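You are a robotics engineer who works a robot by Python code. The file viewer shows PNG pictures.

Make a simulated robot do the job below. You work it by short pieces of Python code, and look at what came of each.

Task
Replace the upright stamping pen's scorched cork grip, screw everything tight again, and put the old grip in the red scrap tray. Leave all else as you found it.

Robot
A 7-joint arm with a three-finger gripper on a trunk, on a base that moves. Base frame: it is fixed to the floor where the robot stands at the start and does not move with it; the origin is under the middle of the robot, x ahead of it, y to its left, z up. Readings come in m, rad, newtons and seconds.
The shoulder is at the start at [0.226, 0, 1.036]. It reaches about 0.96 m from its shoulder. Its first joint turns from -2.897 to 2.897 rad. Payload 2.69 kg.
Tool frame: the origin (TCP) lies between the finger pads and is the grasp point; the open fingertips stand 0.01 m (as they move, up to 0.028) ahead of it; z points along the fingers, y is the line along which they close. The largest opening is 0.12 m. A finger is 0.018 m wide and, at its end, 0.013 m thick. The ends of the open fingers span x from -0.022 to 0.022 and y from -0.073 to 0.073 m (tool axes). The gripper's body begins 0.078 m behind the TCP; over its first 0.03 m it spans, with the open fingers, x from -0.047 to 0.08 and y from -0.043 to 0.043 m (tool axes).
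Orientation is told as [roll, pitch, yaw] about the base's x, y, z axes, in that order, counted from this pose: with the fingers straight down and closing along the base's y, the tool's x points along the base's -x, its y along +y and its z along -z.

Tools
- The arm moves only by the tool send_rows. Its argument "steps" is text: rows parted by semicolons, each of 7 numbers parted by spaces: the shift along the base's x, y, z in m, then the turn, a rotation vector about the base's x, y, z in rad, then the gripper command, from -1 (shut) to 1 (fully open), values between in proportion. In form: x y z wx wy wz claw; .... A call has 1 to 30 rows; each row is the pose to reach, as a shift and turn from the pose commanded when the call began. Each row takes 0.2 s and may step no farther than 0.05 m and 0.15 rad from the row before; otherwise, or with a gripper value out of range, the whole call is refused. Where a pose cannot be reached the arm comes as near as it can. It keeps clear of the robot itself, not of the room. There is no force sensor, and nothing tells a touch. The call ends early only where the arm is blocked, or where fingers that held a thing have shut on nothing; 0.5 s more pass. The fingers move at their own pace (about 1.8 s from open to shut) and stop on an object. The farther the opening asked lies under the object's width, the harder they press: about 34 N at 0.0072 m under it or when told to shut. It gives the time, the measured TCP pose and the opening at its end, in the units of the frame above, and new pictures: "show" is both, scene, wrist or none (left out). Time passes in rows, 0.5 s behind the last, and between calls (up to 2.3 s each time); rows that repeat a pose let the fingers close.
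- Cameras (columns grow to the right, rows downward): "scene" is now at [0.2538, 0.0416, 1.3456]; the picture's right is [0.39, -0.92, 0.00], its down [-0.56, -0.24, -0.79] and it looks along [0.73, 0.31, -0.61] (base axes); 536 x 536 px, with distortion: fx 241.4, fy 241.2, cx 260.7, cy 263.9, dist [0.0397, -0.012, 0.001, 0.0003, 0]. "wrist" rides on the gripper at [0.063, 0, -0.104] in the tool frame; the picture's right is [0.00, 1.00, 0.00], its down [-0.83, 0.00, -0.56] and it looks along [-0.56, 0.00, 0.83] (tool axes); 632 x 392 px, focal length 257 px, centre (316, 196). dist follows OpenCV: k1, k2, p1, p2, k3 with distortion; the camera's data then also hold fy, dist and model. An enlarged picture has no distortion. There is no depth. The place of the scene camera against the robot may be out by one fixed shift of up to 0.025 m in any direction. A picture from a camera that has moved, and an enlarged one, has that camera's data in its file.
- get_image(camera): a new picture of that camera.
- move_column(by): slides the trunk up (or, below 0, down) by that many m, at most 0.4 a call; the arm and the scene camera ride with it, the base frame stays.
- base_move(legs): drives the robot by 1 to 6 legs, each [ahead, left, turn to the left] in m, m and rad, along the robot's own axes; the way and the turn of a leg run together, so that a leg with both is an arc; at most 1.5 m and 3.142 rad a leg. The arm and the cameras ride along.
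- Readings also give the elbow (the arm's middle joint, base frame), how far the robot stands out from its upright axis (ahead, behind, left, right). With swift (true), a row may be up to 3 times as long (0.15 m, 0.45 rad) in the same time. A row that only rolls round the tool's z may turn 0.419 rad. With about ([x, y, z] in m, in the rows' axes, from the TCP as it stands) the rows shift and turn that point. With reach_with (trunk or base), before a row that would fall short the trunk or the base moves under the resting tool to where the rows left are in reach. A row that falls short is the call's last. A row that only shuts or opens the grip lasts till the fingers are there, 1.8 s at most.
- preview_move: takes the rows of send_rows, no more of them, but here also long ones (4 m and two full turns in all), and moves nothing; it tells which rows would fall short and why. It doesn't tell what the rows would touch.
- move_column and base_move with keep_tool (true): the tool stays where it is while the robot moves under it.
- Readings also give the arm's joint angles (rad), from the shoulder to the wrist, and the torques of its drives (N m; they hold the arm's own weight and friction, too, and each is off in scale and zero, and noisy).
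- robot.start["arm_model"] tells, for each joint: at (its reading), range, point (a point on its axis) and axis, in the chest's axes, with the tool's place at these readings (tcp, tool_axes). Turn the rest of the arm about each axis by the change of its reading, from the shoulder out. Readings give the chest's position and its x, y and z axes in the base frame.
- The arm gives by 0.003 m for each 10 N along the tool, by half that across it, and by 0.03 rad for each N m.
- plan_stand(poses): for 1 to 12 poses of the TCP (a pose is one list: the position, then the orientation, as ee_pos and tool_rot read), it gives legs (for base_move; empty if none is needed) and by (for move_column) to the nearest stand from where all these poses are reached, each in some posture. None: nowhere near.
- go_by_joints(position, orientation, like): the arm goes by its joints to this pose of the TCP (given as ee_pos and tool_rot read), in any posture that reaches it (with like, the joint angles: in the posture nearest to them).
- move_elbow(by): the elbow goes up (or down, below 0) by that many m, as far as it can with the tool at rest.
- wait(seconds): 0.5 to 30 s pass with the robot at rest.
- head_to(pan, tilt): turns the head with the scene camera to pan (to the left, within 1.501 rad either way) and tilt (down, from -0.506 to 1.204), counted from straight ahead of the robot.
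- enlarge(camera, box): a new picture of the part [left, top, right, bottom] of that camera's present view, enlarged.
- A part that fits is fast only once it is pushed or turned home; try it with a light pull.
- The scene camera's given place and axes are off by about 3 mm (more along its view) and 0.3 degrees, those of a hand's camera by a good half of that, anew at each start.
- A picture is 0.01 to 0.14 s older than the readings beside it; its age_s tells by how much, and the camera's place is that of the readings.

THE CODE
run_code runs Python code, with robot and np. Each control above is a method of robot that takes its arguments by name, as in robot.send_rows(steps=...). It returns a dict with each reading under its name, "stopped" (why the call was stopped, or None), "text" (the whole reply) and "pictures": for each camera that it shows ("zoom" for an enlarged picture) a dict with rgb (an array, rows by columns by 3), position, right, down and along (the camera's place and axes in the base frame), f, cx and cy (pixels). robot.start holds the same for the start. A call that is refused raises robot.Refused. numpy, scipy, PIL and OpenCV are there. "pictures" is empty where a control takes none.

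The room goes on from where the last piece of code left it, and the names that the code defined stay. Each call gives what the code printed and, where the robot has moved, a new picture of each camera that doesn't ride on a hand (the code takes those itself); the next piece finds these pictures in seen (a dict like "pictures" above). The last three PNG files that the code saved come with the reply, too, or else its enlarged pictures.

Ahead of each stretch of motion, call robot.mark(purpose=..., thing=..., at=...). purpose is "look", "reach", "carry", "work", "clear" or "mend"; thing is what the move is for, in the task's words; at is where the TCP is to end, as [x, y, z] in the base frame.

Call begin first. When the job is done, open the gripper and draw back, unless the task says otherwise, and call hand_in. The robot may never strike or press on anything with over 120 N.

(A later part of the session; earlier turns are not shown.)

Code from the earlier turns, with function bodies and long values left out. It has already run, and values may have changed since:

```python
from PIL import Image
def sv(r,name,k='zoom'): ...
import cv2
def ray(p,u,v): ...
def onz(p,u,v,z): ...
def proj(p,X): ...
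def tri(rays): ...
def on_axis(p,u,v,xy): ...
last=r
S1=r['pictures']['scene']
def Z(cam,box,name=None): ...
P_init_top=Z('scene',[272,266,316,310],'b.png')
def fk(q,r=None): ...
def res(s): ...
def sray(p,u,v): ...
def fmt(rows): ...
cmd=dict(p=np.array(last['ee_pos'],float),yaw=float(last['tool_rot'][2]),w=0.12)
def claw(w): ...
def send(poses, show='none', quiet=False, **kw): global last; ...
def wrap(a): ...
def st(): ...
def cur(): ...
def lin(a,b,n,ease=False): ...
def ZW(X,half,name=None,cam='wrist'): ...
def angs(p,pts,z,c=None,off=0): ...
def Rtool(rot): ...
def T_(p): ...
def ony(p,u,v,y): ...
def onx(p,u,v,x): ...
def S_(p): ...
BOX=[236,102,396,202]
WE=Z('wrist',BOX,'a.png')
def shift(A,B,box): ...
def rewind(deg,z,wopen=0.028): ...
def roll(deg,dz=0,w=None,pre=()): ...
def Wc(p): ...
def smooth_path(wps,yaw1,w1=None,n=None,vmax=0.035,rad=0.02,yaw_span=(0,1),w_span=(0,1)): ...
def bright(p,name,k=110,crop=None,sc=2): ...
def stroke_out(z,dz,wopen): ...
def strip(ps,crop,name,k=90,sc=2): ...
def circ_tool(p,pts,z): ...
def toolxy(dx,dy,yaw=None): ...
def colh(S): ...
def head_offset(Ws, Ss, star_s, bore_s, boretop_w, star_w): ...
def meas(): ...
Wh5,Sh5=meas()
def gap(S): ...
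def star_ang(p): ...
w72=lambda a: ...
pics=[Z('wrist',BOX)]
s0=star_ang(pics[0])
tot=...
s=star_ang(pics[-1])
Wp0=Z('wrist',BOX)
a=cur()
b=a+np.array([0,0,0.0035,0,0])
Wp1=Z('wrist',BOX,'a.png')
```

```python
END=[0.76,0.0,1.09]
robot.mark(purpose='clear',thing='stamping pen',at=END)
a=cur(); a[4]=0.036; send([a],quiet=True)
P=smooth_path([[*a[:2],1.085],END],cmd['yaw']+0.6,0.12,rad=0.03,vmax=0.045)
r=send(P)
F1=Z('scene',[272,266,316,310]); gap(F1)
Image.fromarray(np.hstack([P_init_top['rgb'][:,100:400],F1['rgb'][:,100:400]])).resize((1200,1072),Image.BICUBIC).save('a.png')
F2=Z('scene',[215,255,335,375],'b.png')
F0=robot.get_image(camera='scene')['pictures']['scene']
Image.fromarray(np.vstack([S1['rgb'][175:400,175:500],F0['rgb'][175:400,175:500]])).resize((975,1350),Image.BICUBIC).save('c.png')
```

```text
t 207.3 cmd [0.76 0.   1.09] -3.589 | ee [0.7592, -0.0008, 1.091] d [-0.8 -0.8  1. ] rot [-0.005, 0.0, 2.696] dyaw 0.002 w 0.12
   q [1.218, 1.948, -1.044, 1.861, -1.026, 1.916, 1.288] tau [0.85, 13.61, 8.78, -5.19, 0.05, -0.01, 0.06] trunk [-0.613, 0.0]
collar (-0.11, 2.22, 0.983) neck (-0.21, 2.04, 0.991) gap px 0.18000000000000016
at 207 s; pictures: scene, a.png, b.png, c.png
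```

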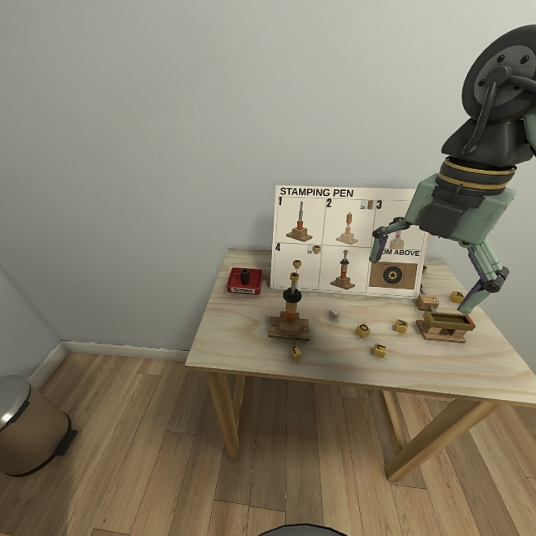

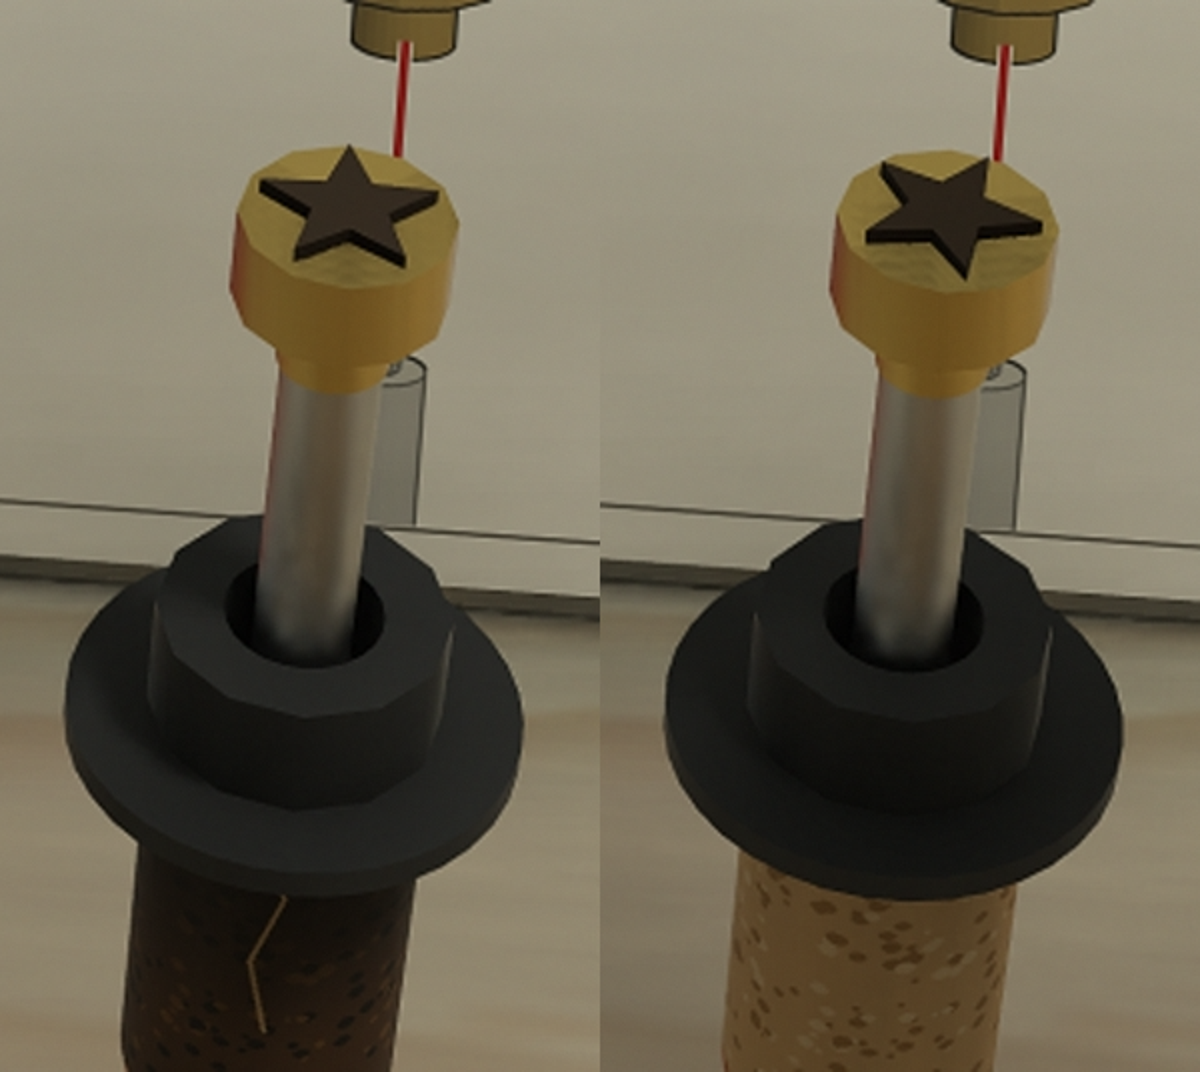

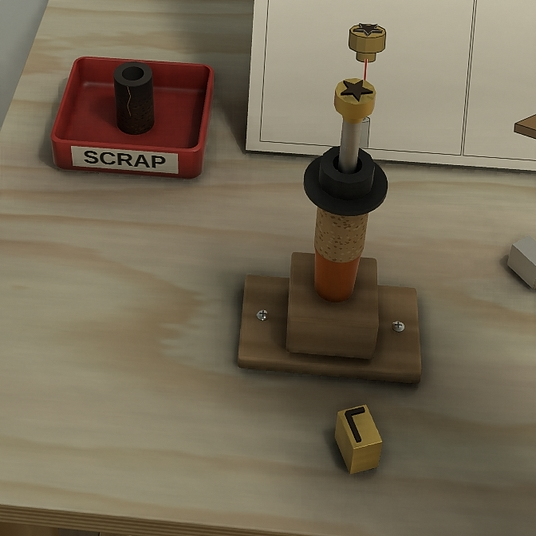

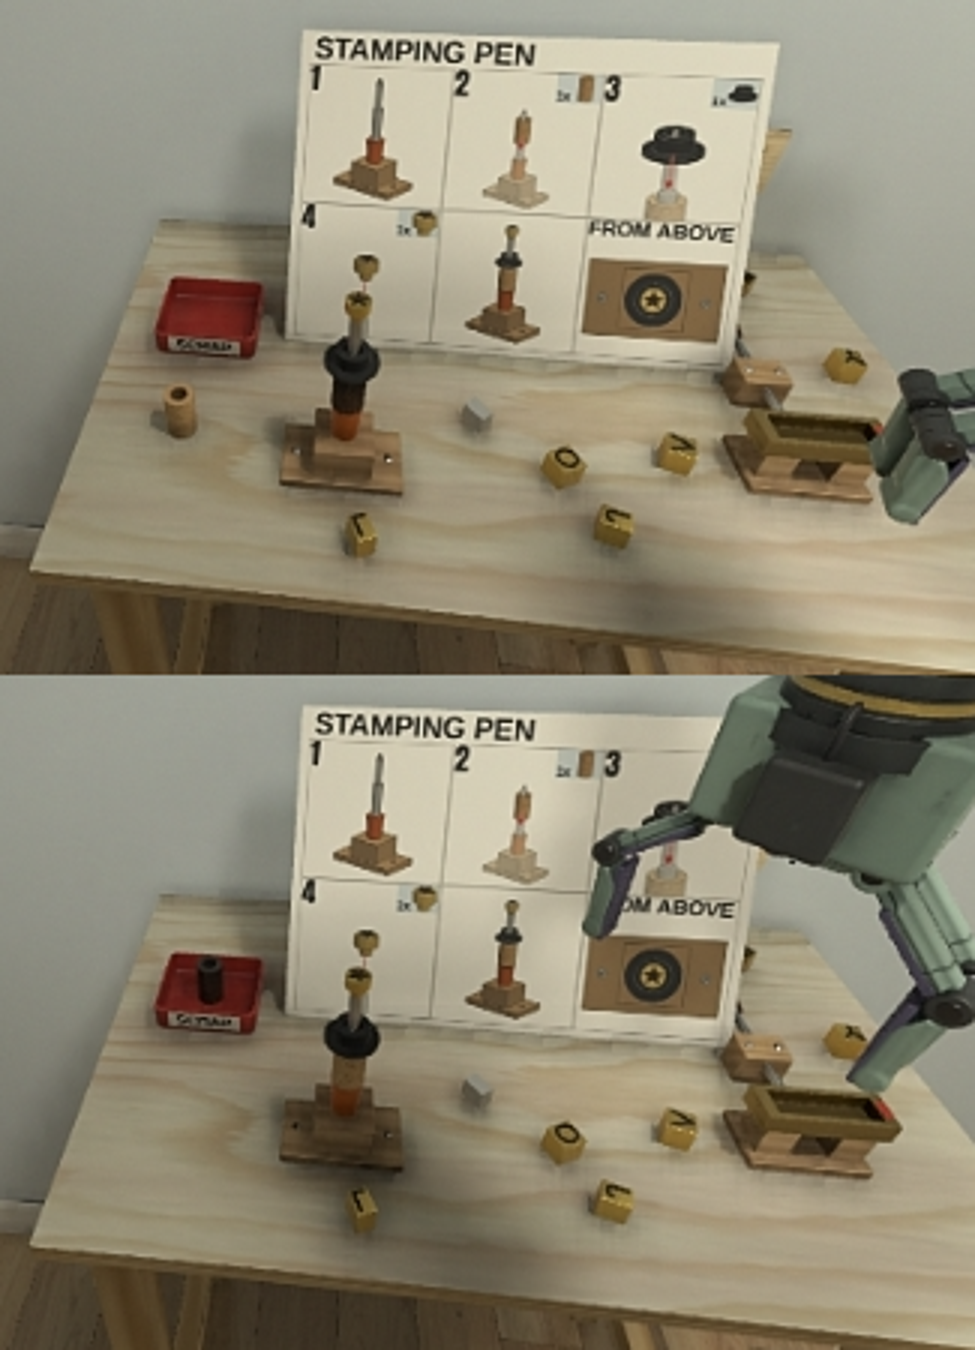

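Request:
hand_in()

```text
Handed in.
```

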